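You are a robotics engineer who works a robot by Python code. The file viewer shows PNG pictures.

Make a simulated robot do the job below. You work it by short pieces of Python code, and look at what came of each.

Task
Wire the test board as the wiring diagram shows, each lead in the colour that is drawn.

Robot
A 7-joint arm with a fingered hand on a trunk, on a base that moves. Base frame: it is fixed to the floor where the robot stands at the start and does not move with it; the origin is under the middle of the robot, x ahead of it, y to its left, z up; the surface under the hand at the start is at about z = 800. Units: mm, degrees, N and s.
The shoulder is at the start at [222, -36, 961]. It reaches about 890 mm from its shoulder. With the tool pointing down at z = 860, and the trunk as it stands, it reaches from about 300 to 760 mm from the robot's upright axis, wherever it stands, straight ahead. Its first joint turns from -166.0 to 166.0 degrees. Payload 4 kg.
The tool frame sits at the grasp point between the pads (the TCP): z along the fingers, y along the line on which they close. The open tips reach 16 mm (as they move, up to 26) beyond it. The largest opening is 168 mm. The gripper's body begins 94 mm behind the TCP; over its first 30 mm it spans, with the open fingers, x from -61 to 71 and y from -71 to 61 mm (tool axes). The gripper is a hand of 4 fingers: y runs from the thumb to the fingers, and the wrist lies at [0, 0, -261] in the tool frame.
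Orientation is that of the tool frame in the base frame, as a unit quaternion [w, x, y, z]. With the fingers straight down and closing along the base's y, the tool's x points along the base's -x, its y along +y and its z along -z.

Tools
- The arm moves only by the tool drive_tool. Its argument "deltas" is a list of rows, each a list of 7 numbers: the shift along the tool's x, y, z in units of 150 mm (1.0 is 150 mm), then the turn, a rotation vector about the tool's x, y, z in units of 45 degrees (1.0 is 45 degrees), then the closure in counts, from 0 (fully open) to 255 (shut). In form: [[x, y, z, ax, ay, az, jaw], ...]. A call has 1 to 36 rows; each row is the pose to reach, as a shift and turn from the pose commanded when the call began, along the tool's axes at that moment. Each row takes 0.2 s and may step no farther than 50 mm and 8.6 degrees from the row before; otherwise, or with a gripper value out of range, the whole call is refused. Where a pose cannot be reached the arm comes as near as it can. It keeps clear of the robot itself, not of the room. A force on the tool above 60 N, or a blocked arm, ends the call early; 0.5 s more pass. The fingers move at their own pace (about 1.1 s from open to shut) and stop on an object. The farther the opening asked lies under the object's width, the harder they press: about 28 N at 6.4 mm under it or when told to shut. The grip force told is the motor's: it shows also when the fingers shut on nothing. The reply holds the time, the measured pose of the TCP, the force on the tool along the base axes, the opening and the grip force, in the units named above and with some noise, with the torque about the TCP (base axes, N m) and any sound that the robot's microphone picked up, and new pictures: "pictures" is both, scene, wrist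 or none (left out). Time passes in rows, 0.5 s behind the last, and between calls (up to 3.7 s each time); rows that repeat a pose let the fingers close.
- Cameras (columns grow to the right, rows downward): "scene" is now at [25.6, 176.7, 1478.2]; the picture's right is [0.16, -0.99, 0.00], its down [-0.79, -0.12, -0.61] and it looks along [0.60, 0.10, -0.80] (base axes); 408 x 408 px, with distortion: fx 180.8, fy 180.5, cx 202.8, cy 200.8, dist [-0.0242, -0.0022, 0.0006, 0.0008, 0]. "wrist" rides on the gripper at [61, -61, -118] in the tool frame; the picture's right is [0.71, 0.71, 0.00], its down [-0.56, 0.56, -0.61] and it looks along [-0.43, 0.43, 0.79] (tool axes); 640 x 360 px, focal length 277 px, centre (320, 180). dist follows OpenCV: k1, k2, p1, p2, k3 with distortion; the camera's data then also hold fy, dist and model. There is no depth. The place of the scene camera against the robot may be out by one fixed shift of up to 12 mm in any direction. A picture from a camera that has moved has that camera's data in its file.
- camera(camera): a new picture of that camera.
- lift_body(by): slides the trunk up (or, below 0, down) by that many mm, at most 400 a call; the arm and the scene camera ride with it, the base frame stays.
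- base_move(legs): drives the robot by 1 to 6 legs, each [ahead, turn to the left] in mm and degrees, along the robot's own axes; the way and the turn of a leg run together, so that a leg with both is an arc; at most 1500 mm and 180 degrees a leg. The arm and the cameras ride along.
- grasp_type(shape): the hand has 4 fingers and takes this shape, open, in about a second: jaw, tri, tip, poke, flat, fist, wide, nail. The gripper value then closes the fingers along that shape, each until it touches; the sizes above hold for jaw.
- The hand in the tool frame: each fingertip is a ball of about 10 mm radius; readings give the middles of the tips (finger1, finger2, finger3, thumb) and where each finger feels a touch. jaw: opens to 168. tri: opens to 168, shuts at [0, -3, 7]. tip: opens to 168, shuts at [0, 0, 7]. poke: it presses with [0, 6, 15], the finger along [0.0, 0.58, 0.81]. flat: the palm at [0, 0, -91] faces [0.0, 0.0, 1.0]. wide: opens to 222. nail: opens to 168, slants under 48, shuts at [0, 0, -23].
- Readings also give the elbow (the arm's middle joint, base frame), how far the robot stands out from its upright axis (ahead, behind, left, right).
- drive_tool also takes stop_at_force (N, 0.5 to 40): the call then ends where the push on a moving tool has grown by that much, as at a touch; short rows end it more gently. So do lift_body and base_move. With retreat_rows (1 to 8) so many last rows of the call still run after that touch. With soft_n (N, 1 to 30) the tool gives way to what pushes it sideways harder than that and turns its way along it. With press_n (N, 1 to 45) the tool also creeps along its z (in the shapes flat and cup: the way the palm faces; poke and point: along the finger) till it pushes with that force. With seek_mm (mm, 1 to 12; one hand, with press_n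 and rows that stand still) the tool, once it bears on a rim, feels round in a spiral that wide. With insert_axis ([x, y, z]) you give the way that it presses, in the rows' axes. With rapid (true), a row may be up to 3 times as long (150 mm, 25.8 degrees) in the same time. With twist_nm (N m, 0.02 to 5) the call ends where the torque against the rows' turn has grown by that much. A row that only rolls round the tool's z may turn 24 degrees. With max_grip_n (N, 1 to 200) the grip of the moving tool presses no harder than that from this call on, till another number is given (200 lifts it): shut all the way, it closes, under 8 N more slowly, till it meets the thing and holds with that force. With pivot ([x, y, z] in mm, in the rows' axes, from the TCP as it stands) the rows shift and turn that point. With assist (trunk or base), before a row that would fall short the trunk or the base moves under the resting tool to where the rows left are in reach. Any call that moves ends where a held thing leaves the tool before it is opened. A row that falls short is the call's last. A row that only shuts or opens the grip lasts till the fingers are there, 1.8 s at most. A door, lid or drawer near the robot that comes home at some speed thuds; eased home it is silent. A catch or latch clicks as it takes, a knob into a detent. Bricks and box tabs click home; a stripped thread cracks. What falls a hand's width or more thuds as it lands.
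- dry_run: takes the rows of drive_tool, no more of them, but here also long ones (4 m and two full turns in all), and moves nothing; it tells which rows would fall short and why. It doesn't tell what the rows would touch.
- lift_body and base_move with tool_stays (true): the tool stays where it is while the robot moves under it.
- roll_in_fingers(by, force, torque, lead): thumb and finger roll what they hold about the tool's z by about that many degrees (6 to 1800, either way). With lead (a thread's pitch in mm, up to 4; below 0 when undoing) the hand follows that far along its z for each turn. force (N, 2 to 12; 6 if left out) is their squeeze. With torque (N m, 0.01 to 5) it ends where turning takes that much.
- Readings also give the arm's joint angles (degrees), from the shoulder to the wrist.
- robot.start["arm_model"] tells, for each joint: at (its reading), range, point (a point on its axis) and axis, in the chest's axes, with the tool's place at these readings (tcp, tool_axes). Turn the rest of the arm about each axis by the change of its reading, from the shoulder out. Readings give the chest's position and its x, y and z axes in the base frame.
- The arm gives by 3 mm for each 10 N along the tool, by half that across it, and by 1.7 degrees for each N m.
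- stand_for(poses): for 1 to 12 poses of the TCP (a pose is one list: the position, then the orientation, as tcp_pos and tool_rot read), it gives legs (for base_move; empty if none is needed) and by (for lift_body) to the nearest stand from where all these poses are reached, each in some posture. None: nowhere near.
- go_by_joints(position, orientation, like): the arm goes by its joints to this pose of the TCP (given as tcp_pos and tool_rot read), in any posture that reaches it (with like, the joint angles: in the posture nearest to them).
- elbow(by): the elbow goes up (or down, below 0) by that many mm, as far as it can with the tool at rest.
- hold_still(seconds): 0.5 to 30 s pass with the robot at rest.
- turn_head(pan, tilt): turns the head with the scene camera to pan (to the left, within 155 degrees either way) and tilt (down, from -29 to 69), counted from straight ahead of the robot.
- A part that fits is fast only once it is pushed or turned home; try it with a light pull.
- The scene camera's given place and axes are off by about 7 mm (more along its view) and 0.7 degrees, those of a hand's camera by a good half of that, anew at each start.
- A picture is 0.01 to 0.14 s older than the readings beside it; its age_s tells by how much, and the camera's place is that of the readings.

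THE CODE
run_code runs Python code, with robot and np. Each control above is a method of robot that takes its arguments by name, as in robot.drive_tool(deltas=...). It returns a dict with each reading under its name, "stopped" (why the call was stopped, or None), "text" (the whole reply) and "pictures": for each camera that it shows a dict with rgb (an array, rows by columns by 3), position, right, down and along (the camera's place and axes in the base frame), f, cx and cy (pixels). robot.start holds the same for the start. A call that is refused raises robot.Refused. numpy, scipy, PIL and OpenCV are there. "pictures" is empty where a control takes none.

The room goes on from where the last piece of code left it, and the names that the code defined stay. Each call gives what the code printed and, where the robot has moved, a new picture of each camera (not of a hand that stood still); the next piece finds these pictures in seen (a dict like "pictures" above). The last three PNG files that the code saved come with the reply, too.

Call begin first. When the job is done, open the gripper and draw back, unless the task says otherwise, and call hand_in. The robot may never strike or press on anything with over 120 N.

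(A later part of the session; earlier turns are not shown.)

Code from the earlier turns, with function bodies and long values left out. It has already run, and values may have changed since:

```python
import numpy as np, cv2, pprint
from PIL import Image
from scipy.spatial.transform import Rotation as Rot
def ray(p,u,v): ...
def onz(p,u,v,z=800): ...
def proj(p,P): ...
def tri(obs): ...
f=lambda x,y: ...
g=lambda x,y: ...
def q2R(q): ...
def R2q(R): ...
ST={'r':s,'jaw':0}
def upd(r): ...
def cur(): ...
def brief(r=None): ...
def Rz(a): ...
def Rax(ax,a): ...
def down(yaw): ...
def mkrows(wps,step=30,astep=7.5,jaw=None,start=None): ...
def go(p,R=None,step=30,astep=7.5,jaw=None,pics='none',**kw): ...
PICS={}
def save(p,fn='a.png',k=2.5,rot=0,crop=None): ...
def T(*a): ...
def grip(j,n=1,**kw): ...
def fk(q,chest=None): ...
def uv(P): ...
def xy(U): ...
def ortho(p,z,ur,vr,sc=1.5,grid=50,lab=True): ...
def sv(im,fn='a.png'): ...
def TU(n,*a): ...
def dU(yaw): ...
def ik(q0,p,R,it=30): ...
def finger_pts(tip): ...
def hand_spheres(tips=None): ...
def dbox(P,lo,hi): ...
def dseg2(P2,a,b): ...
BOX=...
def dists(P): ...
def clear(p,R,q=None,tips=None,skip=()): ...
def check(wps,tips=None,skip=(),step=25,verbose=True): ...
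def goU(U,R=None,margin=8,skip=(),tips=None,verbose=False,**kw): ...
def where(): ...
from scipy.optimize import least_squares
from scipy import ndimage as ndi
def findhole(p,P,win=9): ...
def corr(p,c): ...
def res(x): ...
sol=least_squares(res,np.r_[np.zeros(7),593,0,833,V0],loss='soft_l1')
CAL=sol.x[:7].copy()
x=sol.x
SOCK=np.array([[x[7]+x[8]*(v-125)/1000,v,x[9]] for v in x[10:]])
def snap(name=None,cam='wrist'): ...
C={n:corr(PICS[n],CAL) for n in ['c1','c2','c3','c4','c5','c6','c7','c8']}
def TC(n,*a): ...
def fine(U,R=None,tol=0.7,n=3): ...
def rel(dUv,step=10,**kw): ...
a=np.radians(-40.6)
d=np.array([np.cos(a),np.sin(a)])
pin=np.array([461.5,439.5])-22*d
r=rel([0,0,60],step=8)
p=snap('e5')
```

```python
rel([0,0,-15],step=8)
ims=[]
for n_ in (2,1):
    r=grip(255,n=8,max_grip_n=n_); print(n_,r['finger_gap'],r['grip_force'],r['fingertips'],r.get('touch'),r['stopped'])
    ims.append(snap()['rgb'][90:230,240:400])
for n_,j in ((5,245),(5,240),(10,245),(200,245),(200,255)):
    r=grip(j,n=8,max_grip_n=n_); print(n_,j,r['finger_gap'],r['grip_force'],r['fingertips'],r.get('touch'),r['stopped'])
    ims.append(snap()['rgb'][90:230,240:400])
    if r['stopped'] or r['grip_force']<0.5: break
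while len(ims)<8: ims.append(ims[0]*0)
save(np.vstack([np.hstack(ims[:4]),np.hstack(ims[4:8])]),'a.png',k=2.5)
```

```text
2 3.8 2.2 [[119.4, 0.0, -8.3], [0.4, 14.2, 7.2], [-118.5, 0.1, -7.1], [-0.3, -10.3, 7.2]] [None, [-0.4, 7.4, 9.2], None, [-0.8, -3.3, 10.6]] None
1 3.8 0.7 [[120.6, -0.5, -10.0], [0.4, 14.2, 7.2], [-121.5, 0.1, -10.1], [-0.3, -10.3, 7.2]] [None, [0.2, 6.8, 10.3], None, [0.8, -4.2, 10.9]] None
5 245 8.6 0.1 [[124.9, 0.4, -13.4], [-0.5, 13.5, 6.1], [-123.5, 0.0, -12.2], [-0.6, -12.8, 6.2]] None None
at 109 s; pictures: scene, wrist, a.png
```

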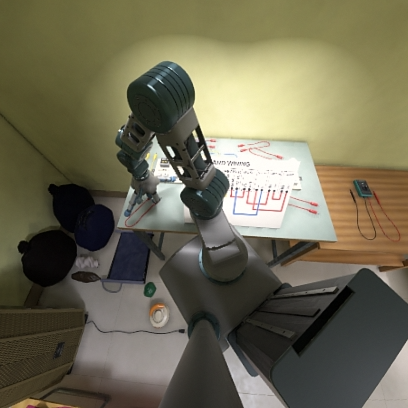

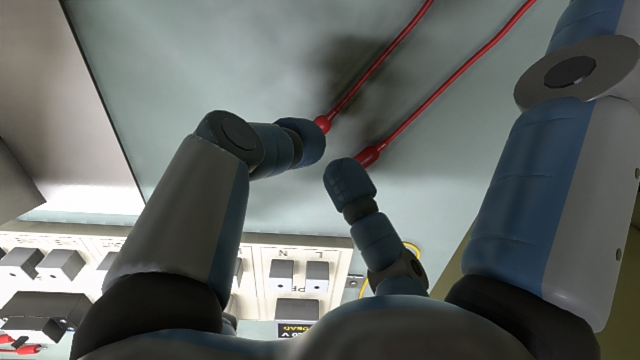

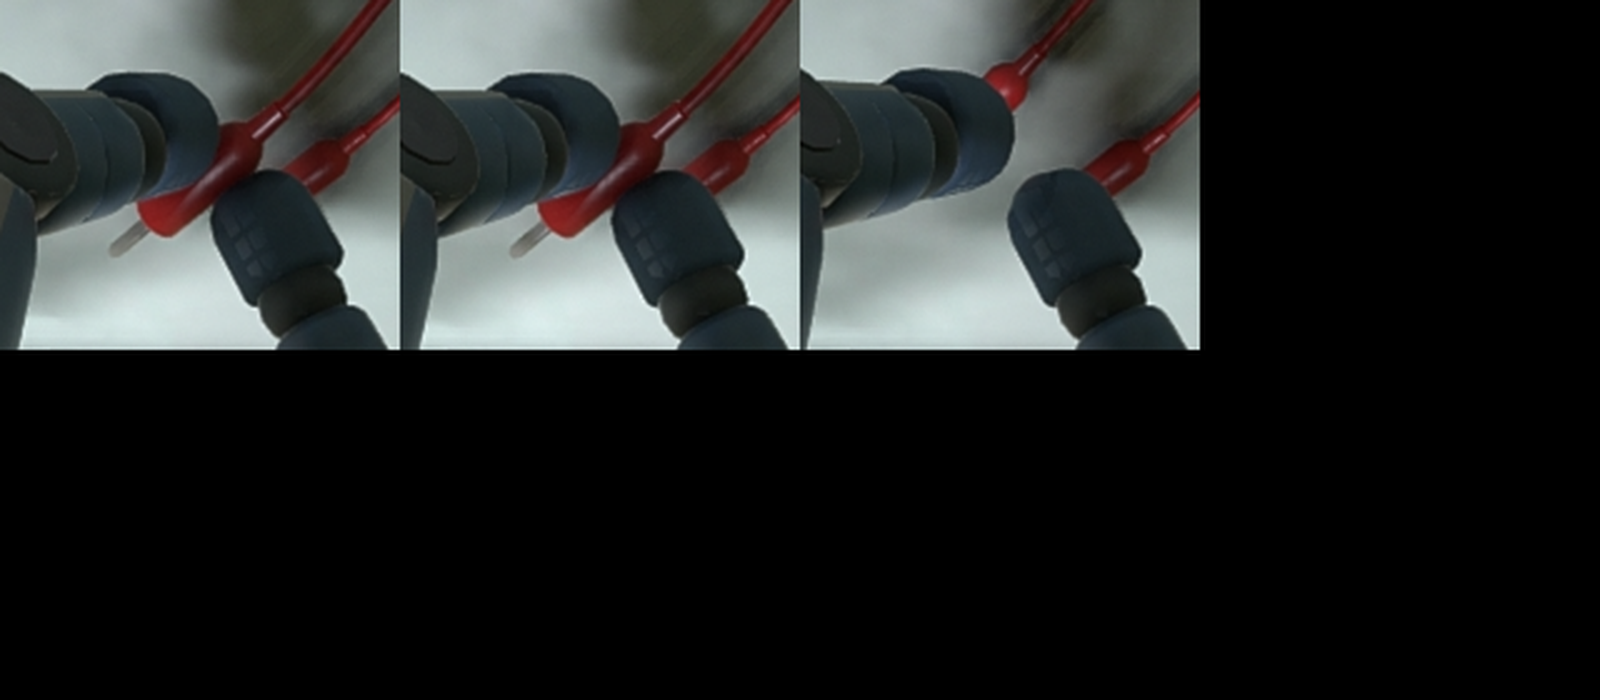

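```python
def colmask(rgb,col):
    f_=rgb.astype(float); R_,G_,B_=f_[...,0],f_[...,1],f_[...,2]
    if col=='r': m=(R_-np.maximum(G_,B_))/(R_+12); return np.clip((m-0.15)/0.3,0,1)
    if col=='y': m=(np.minimum(R_,G_*1.25)-B_)/(R_+12); return np.clip((m-0.3)/0.25,0,1)*(R_>G_*1.03)*(G_>R_*0.5)
    if col=='b': m=(B_-np.maximum(R_,G_))/(B_+12); return np.clip((m-0.22)/0.15,0,1)
# plug profile: s from the body's front face toward the cable
PROF=[(0,6.5),(27,6.5),(30,5.5),(32.5,3.0),(33,2.5),(41,2.2)]
def hull(p,F,d,prof,sc=1,off=(0,0)):
    e1=np.cross(d,[0.3,0.5,0.81]); e1/=np.linalg.norm(e1); e2=np.cross(d,e1); a=np.linspace(0,2*np.pi,24,endpoint=False)
    ring=np.cos(a)[:,None]*e1+np.sin(a)[:,None]*e2
    P=np.vstack([F-d*s_+r_*ring for s_,r_ in prof]); q=(proj(p,P)-off)*sc
    return cv2.convexHull(q.astype(np.float32))[:,0]
PARTS=[PROF[:4],PROF[4:],[(-15,1.0),(-14,2),(0,2)]]
def overlay(p,plugs,crop,k=5,pts=()):
    im=np.array(Image.fromarray(p['rgb']).crop(crop).resize(((crop[2]-crop[0])*k,(crop[3]-crop[1])*k),Image.BICUBIC))
    im=(255*(im/255.)**0.7).astype(np.uint8)
    for F,d in plugs:
        for pr in PARTS: cv2.polylines(im,[np.round(hull(p,F,d,pr,k,crop[:2])-.5).astype(np.int32)],True,(0,255,0),1,cv2.LINE_AA)
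    for P in pts:
        q=np.round((proj(p,P)[0]-crop[:2])*k-.5).astype(int); cv2.drawMarker(im,tuple(map(int,q)),(255,0,255),cv2.MARKER_CROSS,12,1)
    return im
def sil(p,F,d,crop,k=3):
    W,H=crop[2]-crop[0],crop[3]-crop[1]; m=np.zeros((H*k,W*k),np.uint8)
    for pr in PARTS[:2]: cv2.fillConvexPoly(m,np.round((hull(p,F,d,pr,k,crop[:2])-.5)*16).astype(np.int32),255,cv2.LINE_AA,4)
    return cv2.resize(m,(W,H),interpolation=cv2.INTER_AREA)/255.
def cropat(p,P,h=45):
    q=proj(p,P)[0]; x0=int(np.clip(q[0]-h,0,640-2*h)); y0=int(np.clip(q[1]-h,0,360-2*h)); return (x0,y0,x0+2*h,y0+2*h)
from scipy.optimize import minimize
def fitflat(p,col,c,ang,z=806.5):
    # c: guess of the body's middle (uv), ang: pin direction
    crop=cropat(p,xy([*c,z])); M=colmask(p['rgb'],col)[crop[1]:crop[3],crop[0]:crop[2]]
    def pose(x):
        d=xy([np.cos(np.radians(x[2]*3)),np.sin(np.radians(x[2]*3)),0]); return xy([x[0],x[1],z])+15*d,d
    def cost(x):
        S=sil(p,*pose(x),crop); return -(S*(2*M-1)).sum()
    best=min(([c[0]+i,c[1]+j,ang/3+k] for i in (-8,-4,0,4,8) for j in (-8,-4,0,4,8) for k in (-5,0,5)),key=cost); x0=np.array(best,float)
    r=minimize(cost,x0,method='Nelder-Mead',options=dict(initial_simplex=np.vstack([x0,x0+2*np.eye(3)]),xatol=0.05,fatol=0.1))
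    F,d=pose(r.x); S=sil(p,F,d,crop)
    return dict(F=uv(F),d=uv(d),ang=r.x[2]*3,fill=(S*M).sum()/S.sum(),im=overlay(p,[(F,d)],crop))
print(fitflat(PICS['e1'],'r',(450,450),-40)['F'],fitflat(PICS['e3'],'r',(450,450),-40)['F'])
grip(150,max_grip_n=200)
p=snap('e6'); A=fitflat(p,'r',(450,450),-40); print(A['F'],A['ang'],A['fill'])
sv(np.hstack([A['im'],fitflat(PICS['e1'],'r',(450,450),-40)['im'],fitflat(PICS['e3'],'r',(450,450),-40)['im']]))
```

```text
[461.1 439.7 806.5] [462.9 440.  806.5]
[470.8 437.1 806.5] -36.59342329992687 0.9465599075190605
at 110 s; pictures: scene, wrist, a.png
```

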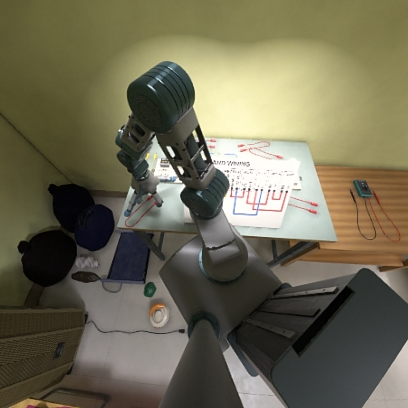

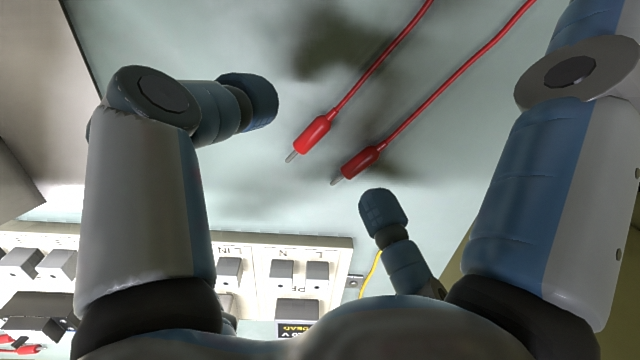

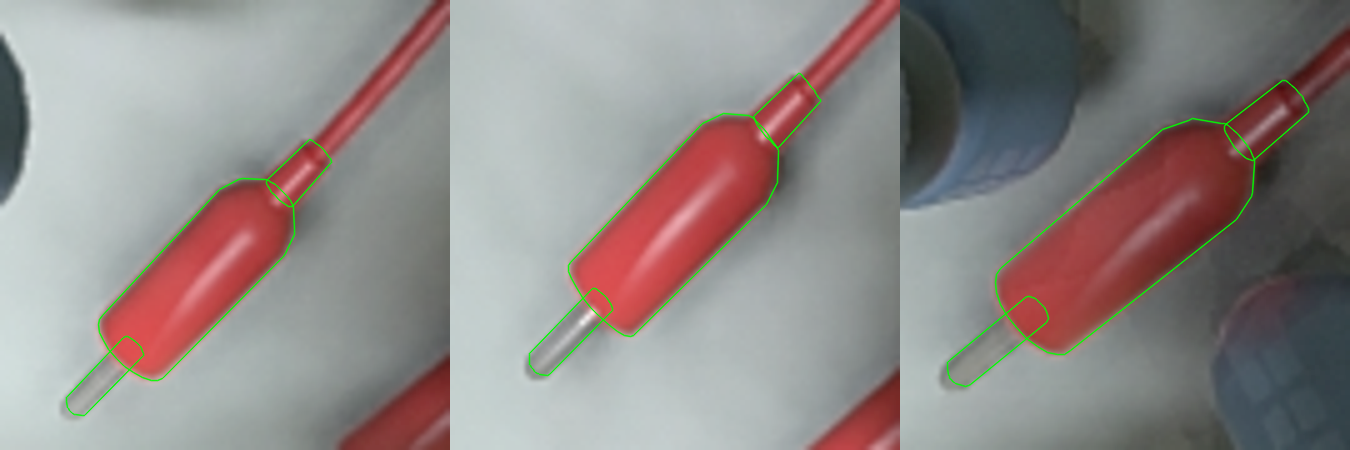

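```python
CAL[:3]+=2.3*np.array([0,-0.615,0.7885]); SOCK[:,2]-=2.3
PROF=[(0,6.8),(27,6.8),(30,5.7),(32.5,3.0),(33,2.5),(40,2.2)]; PARTS=[PROF[:4],PROF[4:],[(-16,0.8),(-14.8,2),(0,2)]]
p=snap(); A=fitflat(p,'r',(458,446),-37,z=807); print(A['F'],A['ang'],A['fill'])
pin=(A['F']-22*A['d'])[:2]
grip(215)
goU([*pin,830],A['ang']); where(); fine([*pin,819],A['ang']); where()
r=grip(255,n=8,max_grip_n=4); print(r['finger_gap'],r['grip_force'],r['fingertips'],r.get('touch'),r['stopped'])
rel([0,0,10],step=5)
ims=[]
for n_ in (4,8,12,20,200,3):
    r=grip(255,n=8,max_grip_n=n_); print(n_,r['finger_gap'],r['grip_force'],r['fingertips'],r.get('touch'),r['stopped'],r['force'])
    ims.append(snap()['rgb'][90:230,240:400])
    if r['stopped'] or r['grip_force']<0.5: break
while len(ims)<8: ims.append(ims[0]*0)
save(np.vstack([np.hstack(ims[:4]),np.hstack(ims[4:8])]),'a.png',k=2.5)
```

```text
[468.9 437.3 807. ] -36.61879013611495 0.8940021918516012
t 112.3 U [452.8 450.9 830.1] yaw -36.7 zaxis [  0.5   0.  -57.3] F [-0.6 -0.4  0.5] gap 26.5 gf 0.1 J [16.4, -41.2, 20.3, 136.5, 0.3, 23.0, 10.5] trunk 0.0 [(12.8, 'table', 'f1'), (19.8, 'socks', 'f2')]
t 114.4 U [450.9 450.2 820.1] yaw -36.5 zaxis [ -0.1   0.3 -57.3] F [0.1 1.4 0.3] gap 26.5 gf 0.1 J [16.6, -41.1, 22.4, 136.8, -0.2, 20.6, 10.2] trunk 0.0 [(2.8, 'table', 'f1'), (14.4, 'board', 'f2')]
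3.4 3.9 [[107.5, -0.2, 0.0], [0.3, 12.2, 7.0], [-106.3, 0.4, -0.1], [0.1, -11.9, 7.3]] [None, [-0.3, 5.3, 10.0], None, [-0.1, -5.1, 10.3]] None
4 3.3 4.0 [[107.5, -0.2, 0.0], [0.3, 12.2, 7.0], [-106.3, 0.4, -0.1], [0.1, -11.9, 7.3]] [None, [0.2, 5.1, 9.8], None, [0.4, -5.7, 10.0]] None [0.7, 0.9, 0.0]
8 2.2 8.2 [[97.0, 0.2, 4.2], [0.3, 12.2, 7.0], [-97.8, -0.3, 4.2], [0.1, -11.9, 7.3]] [None, [0.4, 5.1, 10.1], None, [-0.5, -5.3, 9.5]] None [-0.1, -0.3, -0.6]
12 2.8 12.4 [[97.0, 0.2, 4.2], [0.0, 11.4, 6.5], [-97.8, -0.3, 4.2], [0.1, -10.8, 7.1]] [None, [0.9, 4.7, 9.1], None, [-0.2, -4.6, 8.6]] None [0.2, -0.3, -0.7]
20 2.8 19.9 [[97.0, 0.2, 4.2], [0.0, 11.4, 6.5], [-96.9, -0.3, 5.3], [0.2, -11.7, 5.9]] [None, [-0.4, 5.2, 9.0], None, [-0.8, -5.4, 8.5]] None [0.6, 0.3, 0.5]
200 3.0 28.2 [[97.0, 0.2, 4.2], [-0.2, 10.3, 7.3], [-98.0, -0.1, 4.7], [0.1, -10.0, 6.7]] [None, [-0.2, 5.2, 9.1], None, [-0.1, -5.1, 9.6]] None [-0.3, 0.4, 0.3]
3 2.5 2.9 [[110.4, 0.0, -2.2], [0.2, 11.1, 7.3], [-110.2, -0.3, -1.9], [-0.3, -11.8, 6.9]] [None, [0.4, 4.3, 9.6], None, [0.0, -5.8, 10.0]] None [-0.7, 0.3, -0.2]
at 128 s; pictures: scene, wrist, a.png
```

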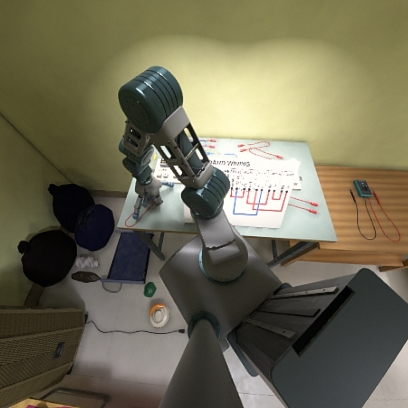

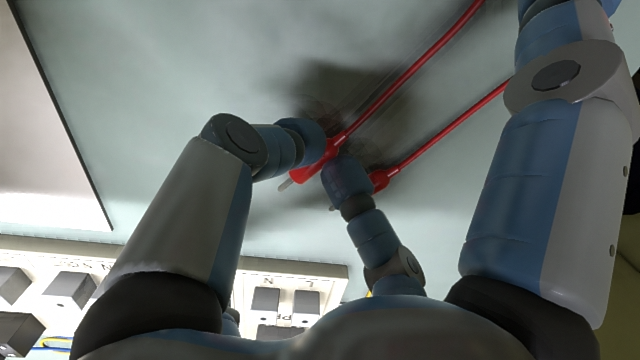

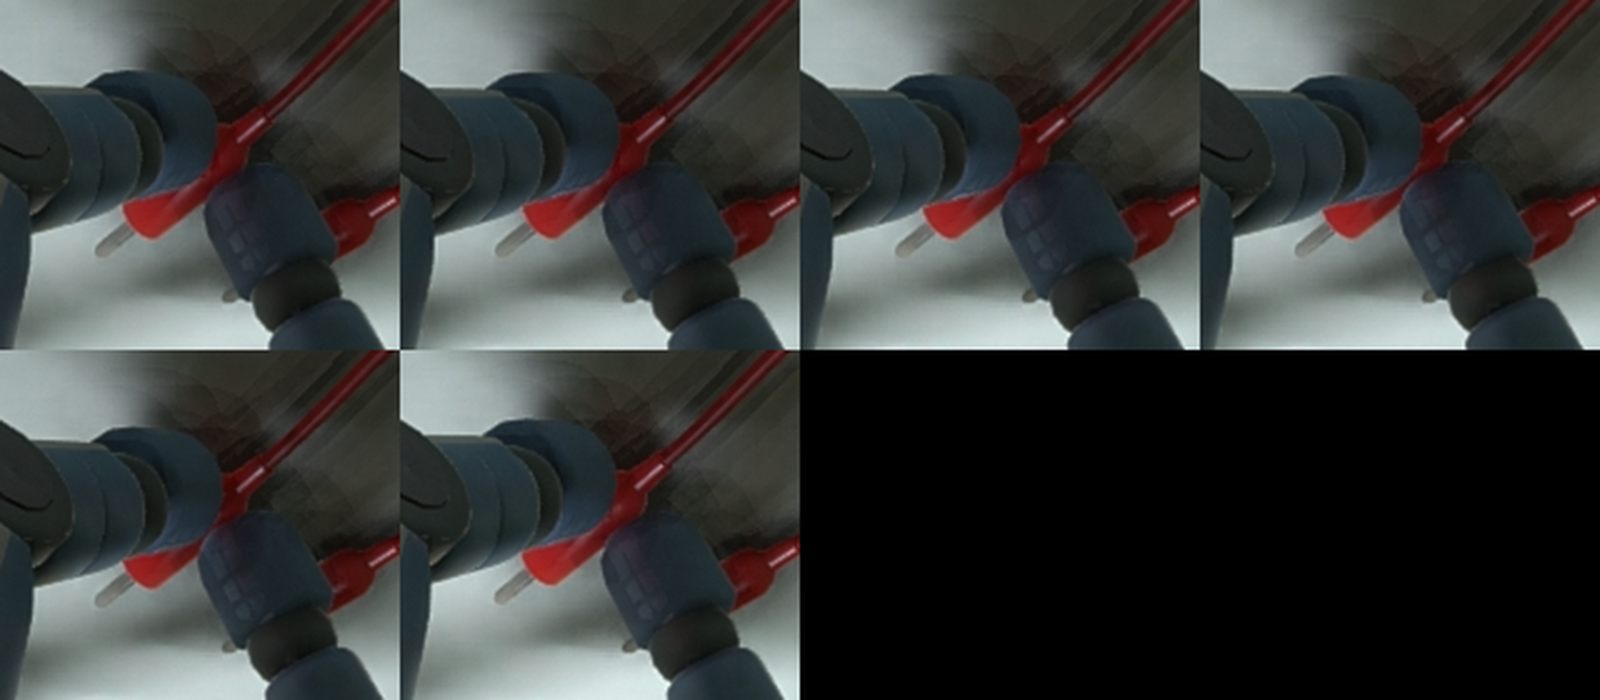

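```python
C={n:corr(PICS[n],CAL) for n in ['c1','c2','c3','c4','c5','c6','c7','c8']}
ims=[ortho(C['c3'],842,(640,730),(260,480),3.6,10),ortho(C['c1'],842,(640,730),(260,480),3.6,10),ortho(C['c5'],843,(640,730),(-150,70),3.6,10),ortho(C['c7'],843,(640,730),(-150,70),3.6,10),ortho(C['c4'],838,(640,730),(10,230),3.6,10),ortho(C['c8'],838,(640,730),(10,230),3.6,10)]
sv(np.vstack([np.hstack(ims[i:i+2]) for i in (0,2,4)]))
sv(np.vstack([ortho(C['c3'],848,(640,730),(260,480),3.6,10),ortho(C['c1'],848,(640,730),(260,480),3.6,10),ortho(C['c3'],840.7,(570,630),(260,480),3.6,10)]),'b.png')
```

```text
at 128 s; pictures: a.png, b.png
```

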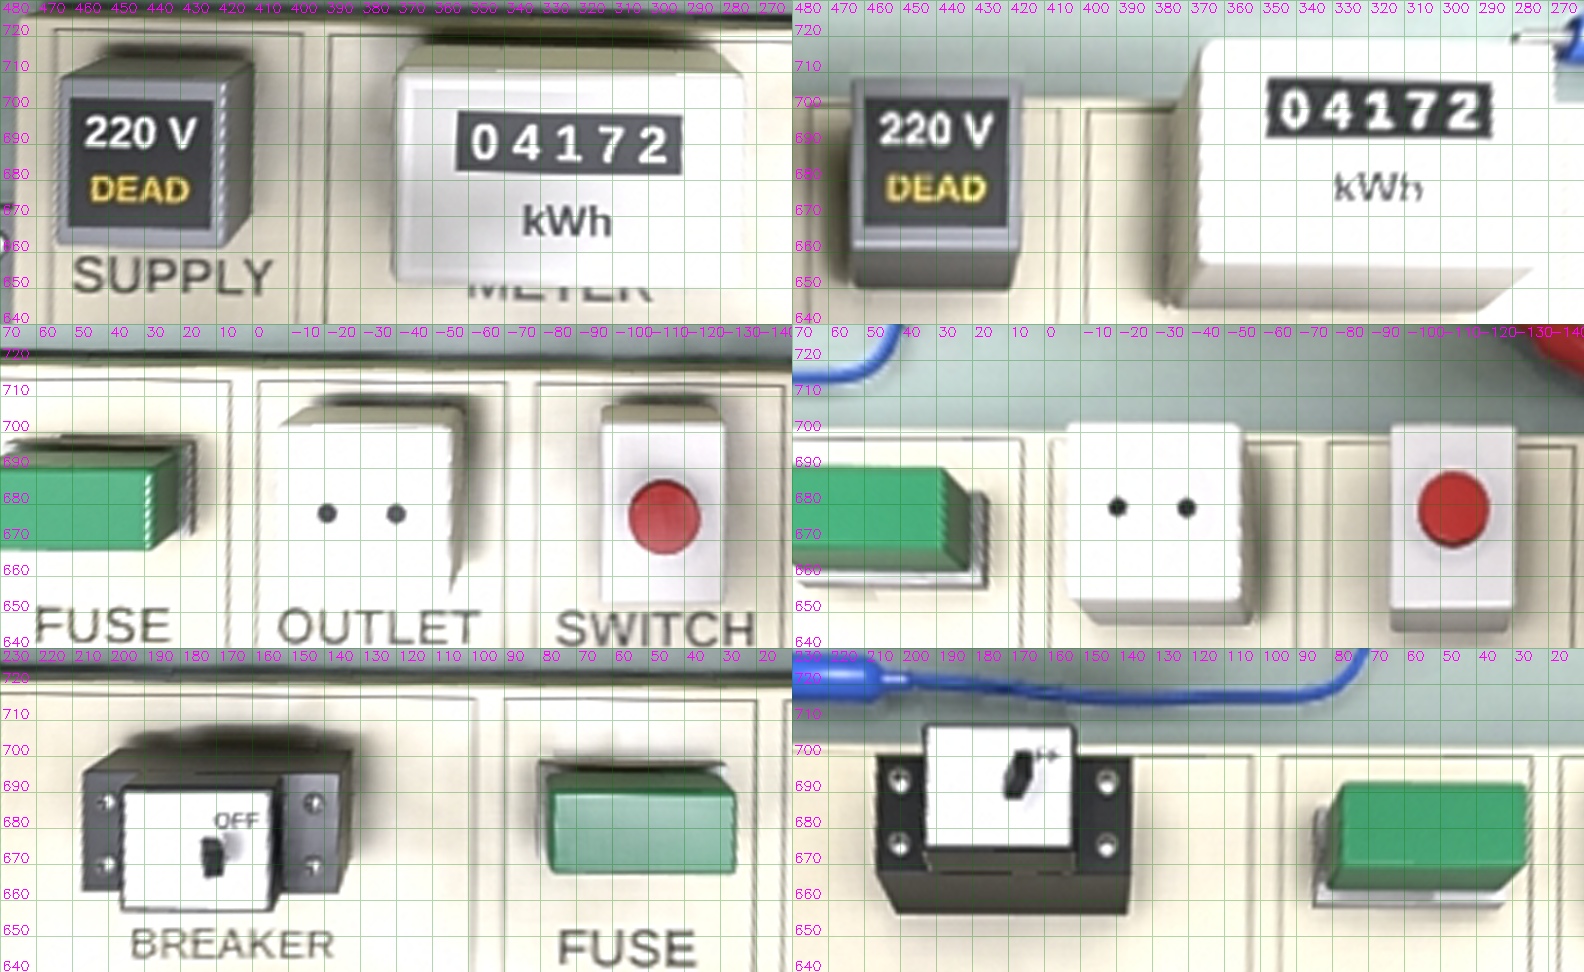

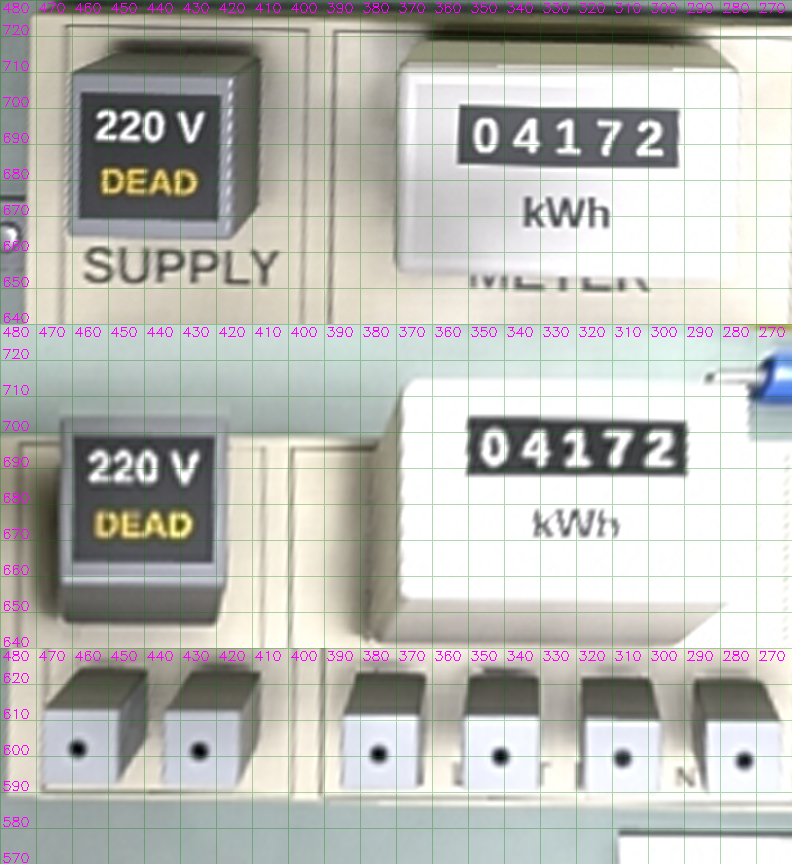

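```python
BOX.update({'board':((572,-246,700),(723,492,815)),'socks':((582,-226,700),(611,470,841)),'supply':((661,418,700),(708.5,464,842)),'meter':((653,274,700),(712,370,850)),'breaker':((663,139,700),(698,210,841)),'brktop':((663,156,700),(698,198,868)),
 'fuse':((665,25,700),(692,82,838)),'outlet':((653,-53,700),(702,-3,844)),'switch':((652,-129,700),(702,-95,847)),'lamp':((650,-226,700),(704,-170,900))})
def toolcam(p):
    q=dict(p); R=p['R']; q['position']=R.T@(p['position']-p['tcp'])
    for k in ('right','down','along'): q[k]=R.T@p[k]
    return q
def hpose(x):
    # x: s (pinch to front face), phi (0: pin along +x, 90: +z, 180: -x), gamma (toward +y), y0, n0 (axis off the pinch point)
    ph,ga=np.radians(x[1]),np.radians(x[2]); d=np.array([np.cos(ph)*np.cos(ga),np.sin(ga),np.sin(ph)*np.cos(ga)]); n=np.array([-np.sin(ph),0,np.cos(ph)])
    return np.array([0,x[3],10.0])+x[4]*n+x[0]*d,d
def fingermask(rgb):
    f_=ndi.gaussian_filter(rgb.astype(float),(0.6,0.6,0)); return np.clip((f_[...,2]-f_[...,1]*1.02-2)/5,0,1)*(f_.mean(2)<130)
def fithand(p,col,x0,crop=(260,100,380,220),sig=(6,40,5,1.0,1.0),show=True):
    q=toolcam(p); sl=np.s_[crop[1]:crop[3],crop[0]:crop[2]]
    M=colmask(p['rgb'],col)[sl]; Fm=np.maximum(fingermask(p['rgb'])[sl]*(1-M),0); Wt=M-(1-M)*(1-Fm)
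    sc=np.array([1,3,2,0.7,0.7]); x0=np.array(x0,float)
    def cost(y): x=y*sc; return -(sil(q,*hpose(x),crop)*Wt).sum()+6*(((x-x0)/sig)**2).sum()
    y0=min((np.array([x0[0]+a,x0[1]+b,*x0[2:]])/sc for a in (-4,0,4) for b in (-20,-10,0,10,20)),key=cost)
    r=minimize(cost,y0,method='Nelder-Mead',options=dict(initial_simplex=np.vstack([y0,y0+1.5*np.eye(5)]),xatol=0.05,fatol=0.1))
    x=r.x*sc; F,d=hpose(x)
    return dict(x=x,F=F,d=d,tip=F+14*d,im=overlay(q,[(F,d)],crop,k=6))
grip(255,n=3,max_grip_n=5)
p,R=cur(); U=uv(p); goU([U[0],U[1],900],None,margin=-5)
p=snap('h1'); H=fithand(p,'r',[22,180,0,0,-1]); print(H['x'],H['tip']); sv(H['im'],'a.png')
goU([600,450,920],-100,step=20); goU([760,441,900],-180,step=20); where()
p=snap('h2'); H=fithand(p,'r',H['x']); print(H['x'],H['tip']); sv(H['im'],'b.png')
```

```text
[ 23.5 170.    3.9   0.5  -1.2] [-36.7   3.   17.6]
t 135.8 U [757.2 439.1 898.9] yaw 179.8 zaxis [ -0.1  -0.1 -57.3] F [-0.4  0.7  0.3] gap 1.9 gf 5.2 J [10.2, 2.5, 46.3, 71.6, 0.3, 62.3, 116.1] trunk 0.0 [(44.0, 'supply', 'f2'), (48.4, 'wall', 'f0')]
[ 31.3 152.1   9.9   0.5  -1.5] [-38.8   8.3  32.2]
at 136 s; pictures: scene, wrist, a.png, b.png
```

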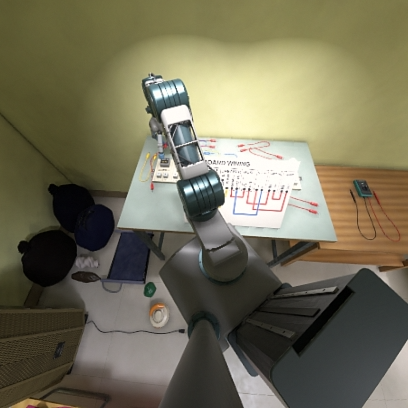

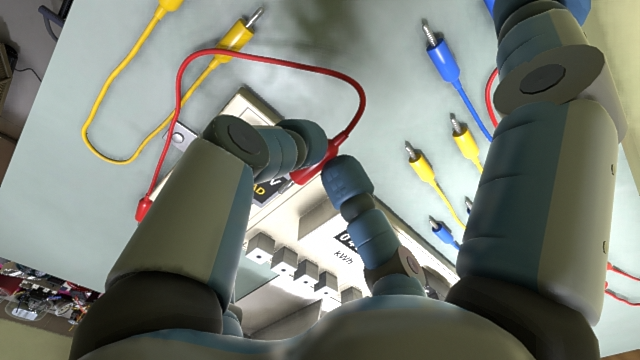

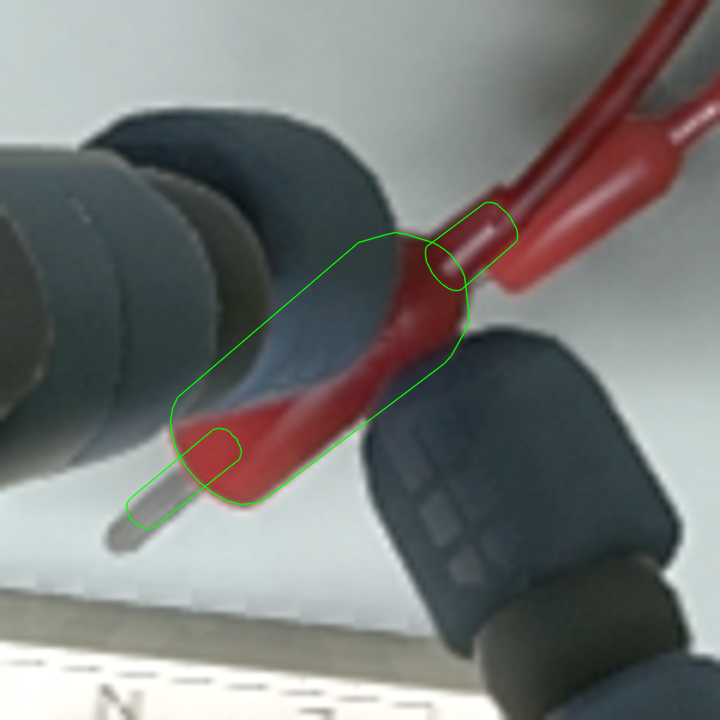

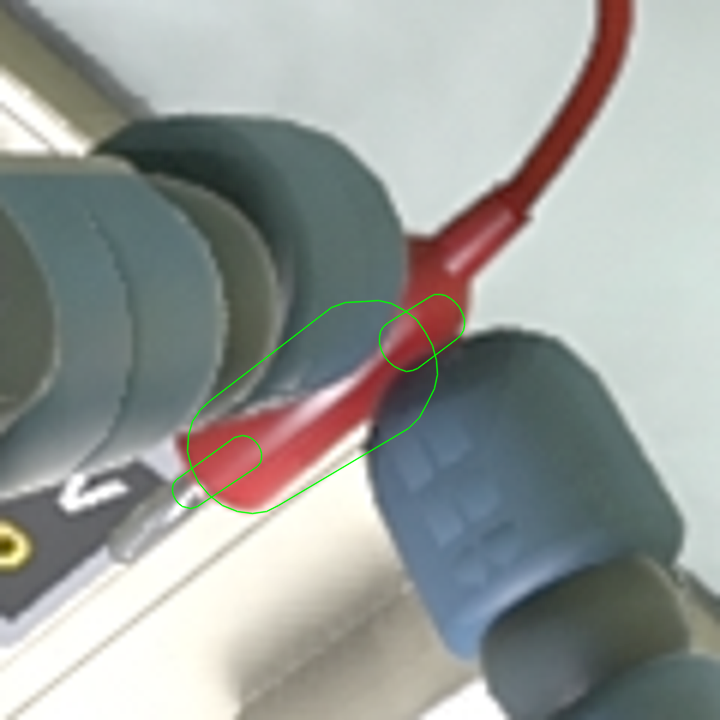

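```python
def fitkp(p,kps,x0,crop=(260,100,380,220),k=6,sig=(5,60,4,0.7,0.7)):
    # kps: (s along the plug from the front face toward the cable, px, py in the enlarged crop)
    q=toolcam(p); x0=np.array(x0,float)
    def rs(x):
        F,d=hpose(x); return np.r_[np.concatenate([proj(q,F-s_*d)[0]-(np.array([a,b])/k+crop[:2]) for s_,a,b in kps])/0.6,(x-x0)/sig]
    x=least_squares(rs,x0).x; F,d=hpose(x)
    return dict(x=x,F=F,d=d,tip=F+16*d,im=overlay(q,[(F,d)],crop,k=k),res=rs(x))
H=fitkp(PICS['h2'],[(-14.3,124,545),(40,513,203)],[22,180,0,0,-1]); print(H['x'],H['tip'],H['res']); sv(H['im'],'a.png')
H1=fitkp(PICS['h1'],[(-14.3,122,537),(40,510,203)],[22,180,0,0,-1]); print(H1['x'],H1['tip'],H1['res'])
def tiltR(yaw,th,side):
    # side: +1 if the pin is on the tool's +x, -1 on -x; th>0 lowers the pin
    return dU(yaw)@Rax([0,1,0],-side*th)
Rst=tiltR(-180,8,-1); print(uv(Rst@H['d']))
tipU=np.array([708.5+8,441,827]); U=tipU-uv(Rst@H['tip']); print(U)
grip(255,n=3,max_grip_n=2)
goU(U+[0,0,20],Rst,margin=2,verbose=True); goU(U,Rst,margin=2,verbose=True); fine(U,Rst); where(); print(ST['r']['fingertips'])
p=snap('h3'); save(p,'b.png',k=4,crop=(200,60,460,280))
```

```text
[ 21.3 180.6   1.3  -2.2  -2. ] [-37.3  -1.3  11.6] [ 0.4  0.5  0.7  0.8 -0.1  0.   0.3 -3.1 -1.5]
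[ 22.5 179.8   0.9   0.   -1. ] [-38.5   0.6  11.1] [-0.  -0.   0.  -0.   0.1 -0.   0.2  0.   0. ]
[-1.  -0.  -0.1]
[751.8 439.7 843.7]
check [(13.9, 'supply', 'f2'), (20.7, 'socks', 'f2'), (27.5, 'board', 'f2')] ikerr 0.2 q [  8.3   1.8  42.3  87.2   5.3  43.3 115. ]
check [(7.5, 'board', 'f2'), (9.9, 'supply', 'f2'), (16.5, 'socks', 'f2')] ikerr 0.0 q [  8.2   2.1  44.8  87.4   5.1  40.6 115.3]
t 140.1 U [751.8 439.4 843.8] yaw -180.0 zaxis [  7.7  -0.2 -56.8] F [ 0.5  0.  -0.3] gap 2.2 gf 1.8 J [8.0, 2.3, 45.0, 86.9, 5.1, 41.3, 115.3] trunk 0.0 [(9.1, 'board', 'f2'), (11.6, 'supply', 'f2')]
[[116.0, -0.3, -5.9], [0.2, 12.3, 6.9], [-116.3, -0.3, -5.9], [0.5, -11.3, 7.1]]
at 140 s; pictures: scene, wrist, a.png, b.png
```

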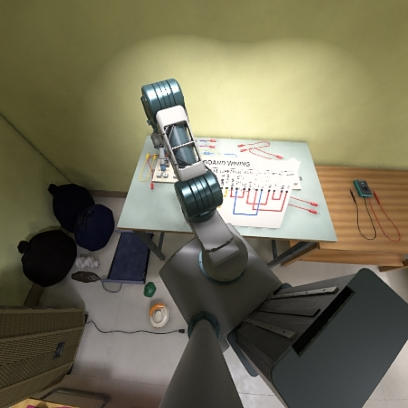

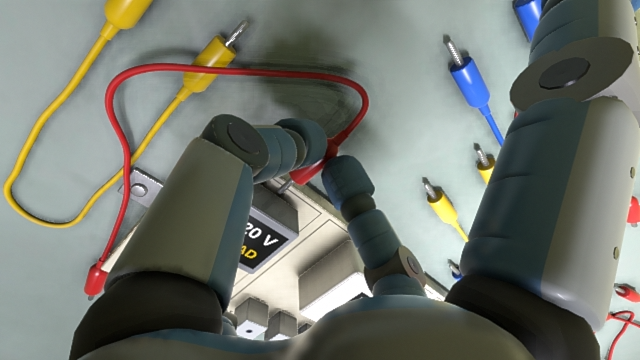

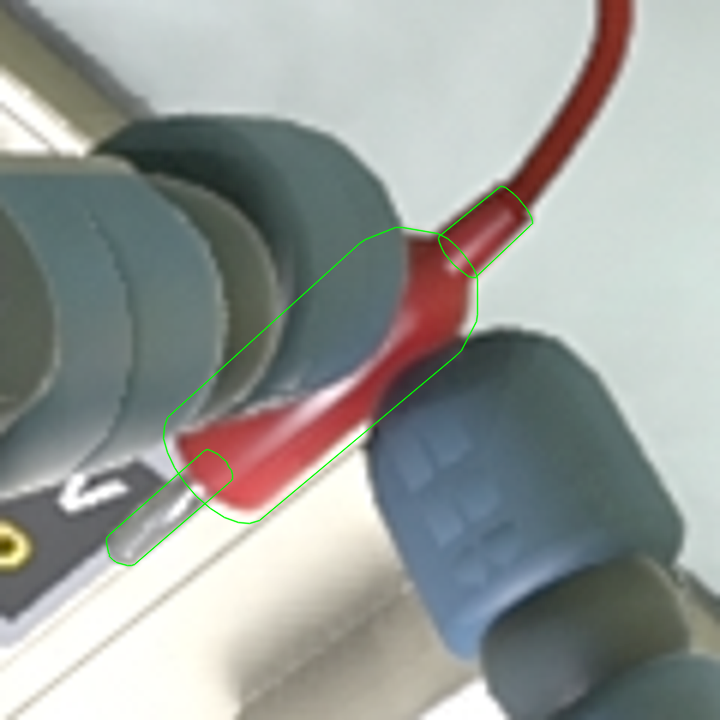

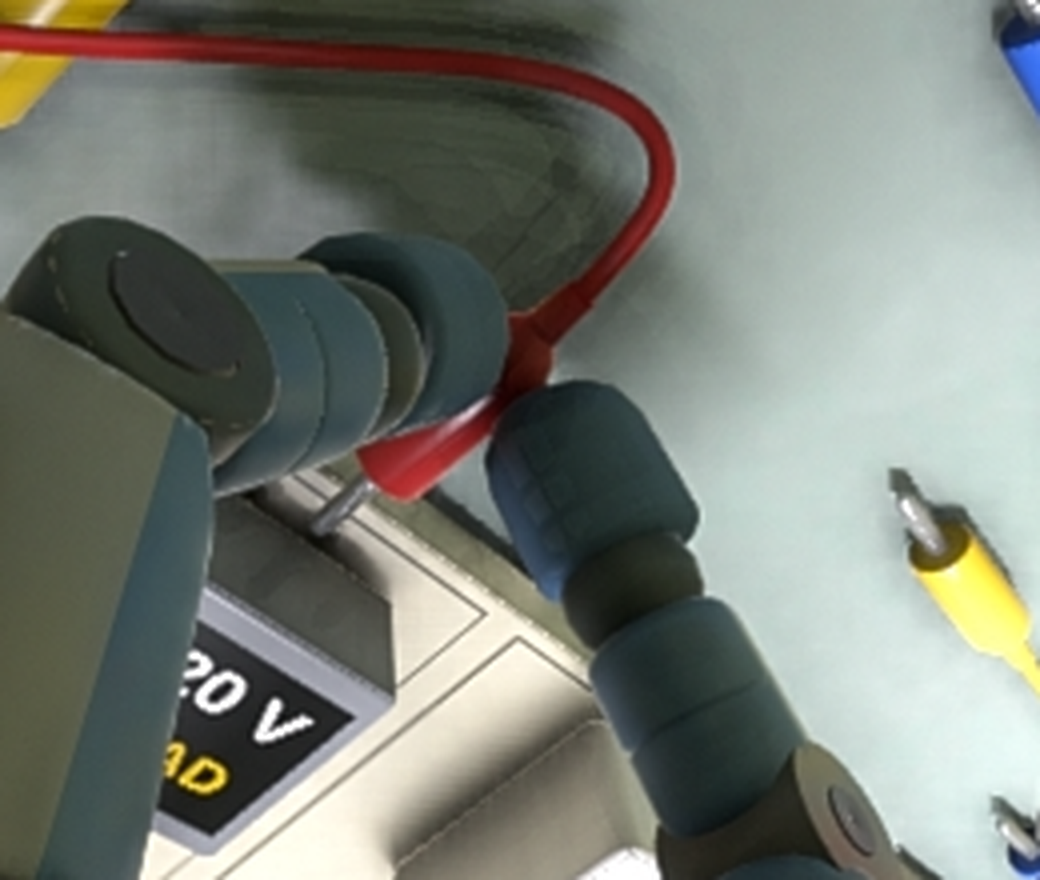

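```python
tc=[toolcam(PICS[n]) for n in ('e2','e3','e4','e5','e6','h1','h2','h3')]
for t_ in tc: print(t_['position'],np.round(t_['along'],3).tolist())
c45=np.sqrt(.5); al=np.array([-0.4349,0.4349,0.7885]); al/=np.linalg.norm(al); ri=np.array([c45,c45,0])
NOM=dict(position=np.array([61.,-61,-118]),right=ri,down=np.cross(al,ri),along=al,f=276.9,cx=320.,cy=180.)
TCAM=corr(NOM,CAL); print(TCAM)
def toolcam(p):
    q=dict(TCAM); q['rgb']=p['rgb']; return q
r=rel([-10,0,0],step=0.7,stop_at_force=1.5); print(r['text'][:560]); where()
p=snap('h4'); save(p,'b.png',k=4,crop=(200,60,460,280))
```

```text
[  60.5  -60.7 -120.5] [-0.443, 0.442, 0.78]
[  58.7  -61.4 -120.4] [-0.444, 0.441, 0.78]
[  58.8  -61.4 -120.4] [-0.444, 0.44, 0.78]
[  59.5  -63.4 -119.1] [-0.443, 0.441, 0.781]
[  59.5  -61.3 -119.3] [-0.442, 0.444, 0.78]
[  59.4  -60.8 -119. ] [-0.441, 0.441, 0.781]
[  59.8  -63.6 -117. ] [-0.439, 0.443, 0.782]
[  58.9  -63.4 -117.4] [-0.441, 0.44, 0.782]
{'position': array([  58.9,  -61.8, -118.1]), 'right': array([0.7, 0.7, 0. ]), 'down': array([-0.6,  0.6, -0.6]), 'along': array([-0.4,  0.4,  0.8]), 'f': np.float64(276.9285316937884), 'cx': 320.0, 'cy': 180.0}
STOPPED stopped in row 15: the force on the tool changed by as much as was asked; the commanded pose now lies on the row's line, as far along as the tool got
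time_s: 143.6
tcp_pos: [661.6, 556.1, 842.4]
tool_rot: [-0.004, 0.994, 0.082, 0.067]
force: [0.8, 0.4, -0.4]
wrist_torque: [-0.02, 0.0, 0.0]
finger_gap: 2.2
grip_force: 1.9
shape: tip
fingertips: [[116.0, -0.3, -5.9], [0.2, 12.3, 6.9], [-116.3, -0.3, -5.9], [0.5, -11.3, 7.1]]
touch: [-, [-0.6, 4.5, 9.7], -, [0.7, -5.2, 10.1]]
joint angles: [9.9, -0.9, 43.7, 89.6, 5.2, 40.0, 116.5]
elbow: [444.2, 408.9, 1271.1]
joints allow a turn about the tool's z of: [60.0, -290.0]
trunk travel left (down, up): [-591.0, -1.0]
robot x, y, heading: [113.9, 129.3, 48.3]
s
t 143.6 U [743.5 440.6 842.4] yaw -180.0 zaxis [  7.7  -0.2 -56.8] F [ 0.9  0.3 -0.4] gap 2.2 gf 1.9 J [9.9, -0.9, 43.7, 89.6, 5.2, 40.0, 116.5] trunk -1.0 [(6.5, 'socks', 'f2'), (7.7, 'board', 'f2')]
at 144 s; pictures: scene, wrist, b.png
```

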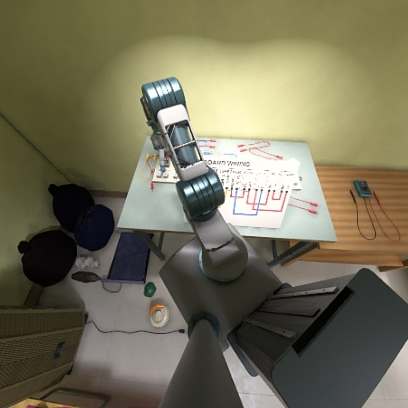

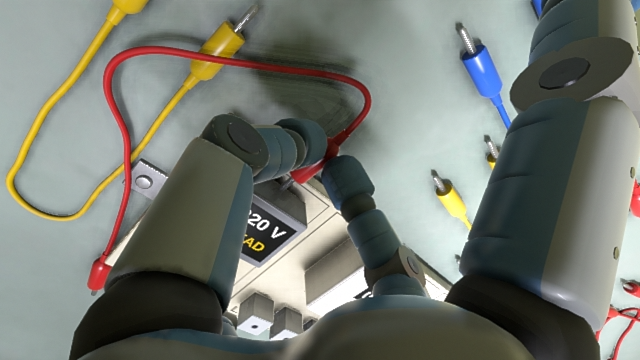

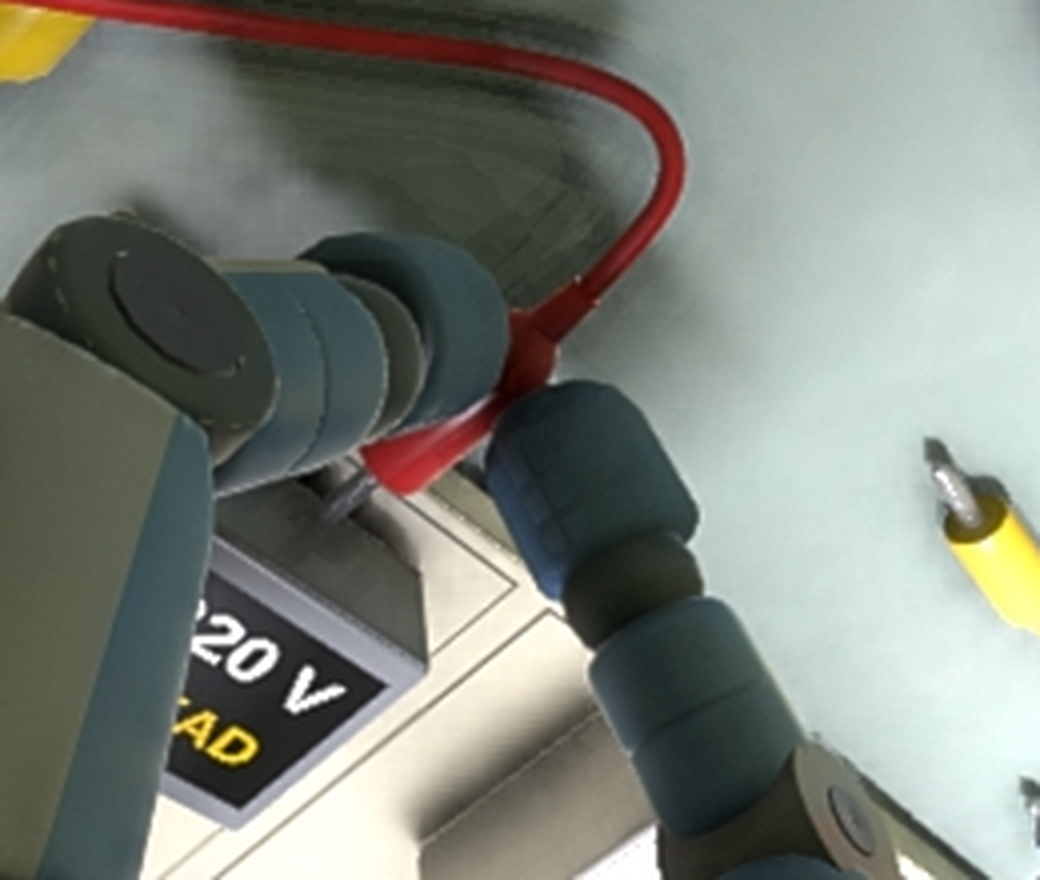

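```python
def path(wps,step=30,astep=7.5,hold=0,**kw):
    rows=mkrows([(xy(U),R) for U,R in wps],step,astep); rows+= [rows[-1]]*hold
    r=upd(robot.drive_tool(deltas=rows,pictures='none',**kw))
    if r['stopped']: print('STOPPED',r['stopped'])
    return r
PZ=np.array([0,0,10.5])
p,R=cur(); P0=uv(p+R@PZ); L=35.5; a0=8
tipc=P0+L*np.array([-np.cos(np.radians(a0)),0,-np.sin(np.radians(a0))]); print(P0,tipc)
def arcpose(al,tipc,L,yaw,side,a0=8,exc=7):
    f_=min(1,(al-a0)/30); th=8*(1-min(1,(al-a0)/50))
    P=tipc+L*np.array([np.cos(np.radians(al)),0,np.sin(np.radians(al))])+[-0.7*min(1,(al-a0)/10),0,exc*f_]
    R=tiltR(yaw,th,side); return P-uv(R@PZ),R
ims=[]
for seg in ([11,14,17,20,23,26],[29,32,35,38,41,45]):
    r=path([arcpose(a,tipc,L,-180,-1) for a in seg]); where(); print(r.get('touch'))
    ims.append(snap()['rgb'][90:250,240:400])
save(np.hstack(ims),'a.png',k=4.5)
```

```text
[744.9 440.5 832. ] [709.8 440.5 827.1]
STOPPED stopped in row 5: the held thing left the tool; the commanded pose is now the measured one
t 145.0 U [741.6 439.  853.4] yaw -180.0 zaxis [  6.7   0.1 -56.9] F [-0.   0.4  0.1] gap 1.8 gf 1.8 J [10.1, -0.6, 42.8, 88.7, 4.3, 42.6, 116.4] trunk -1.0 [(5.1, 'socks', 'f2'), (20.7, 'board', 'f2')]
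None
t 146.7 U [734.5 440.1 870.4] yaw -179.9 zaxis [  2.2  -0.3 -57.3] F [-0.6 -0.2  0. ] gap 1.4 gf 2.1 J [10.3, -0.1, 42.9, 84.1, 2.1, 51.2, 117.2] trunk -1.0 [(21.7, 'socks', 'f2'), (23.9, 'supply', 'f1')]
None
at 147 s; pictures: scene, wrist, a.png
```

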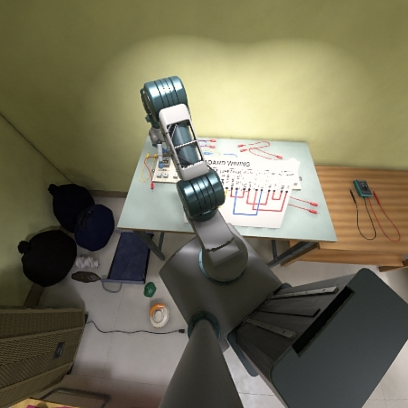

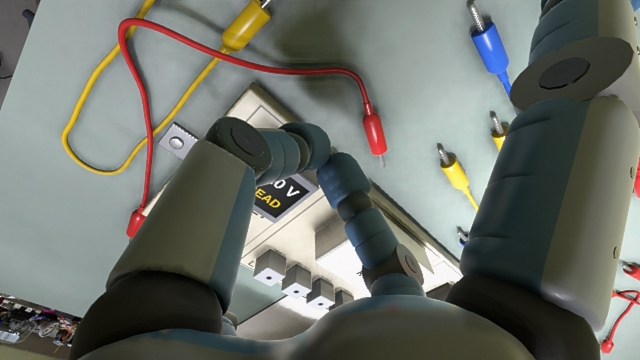

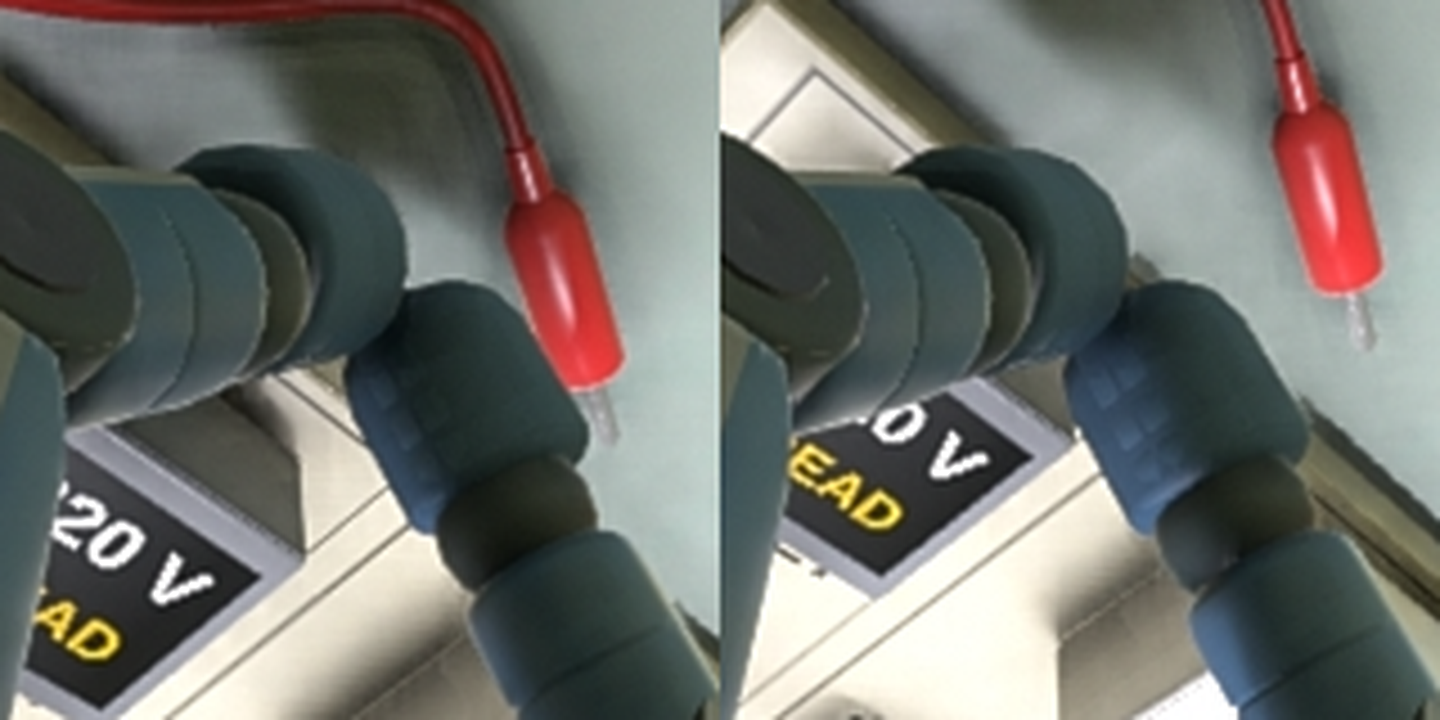

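```python
grip(120,max_grip_n=200)
goU([760,420,930],-180); p=snap('e7'); sv(ortho(p,807,(500,920),(200,620),2.2,20),'a.png')
```

```text
at 150 s; pictures: scene, wrist, a.png
```

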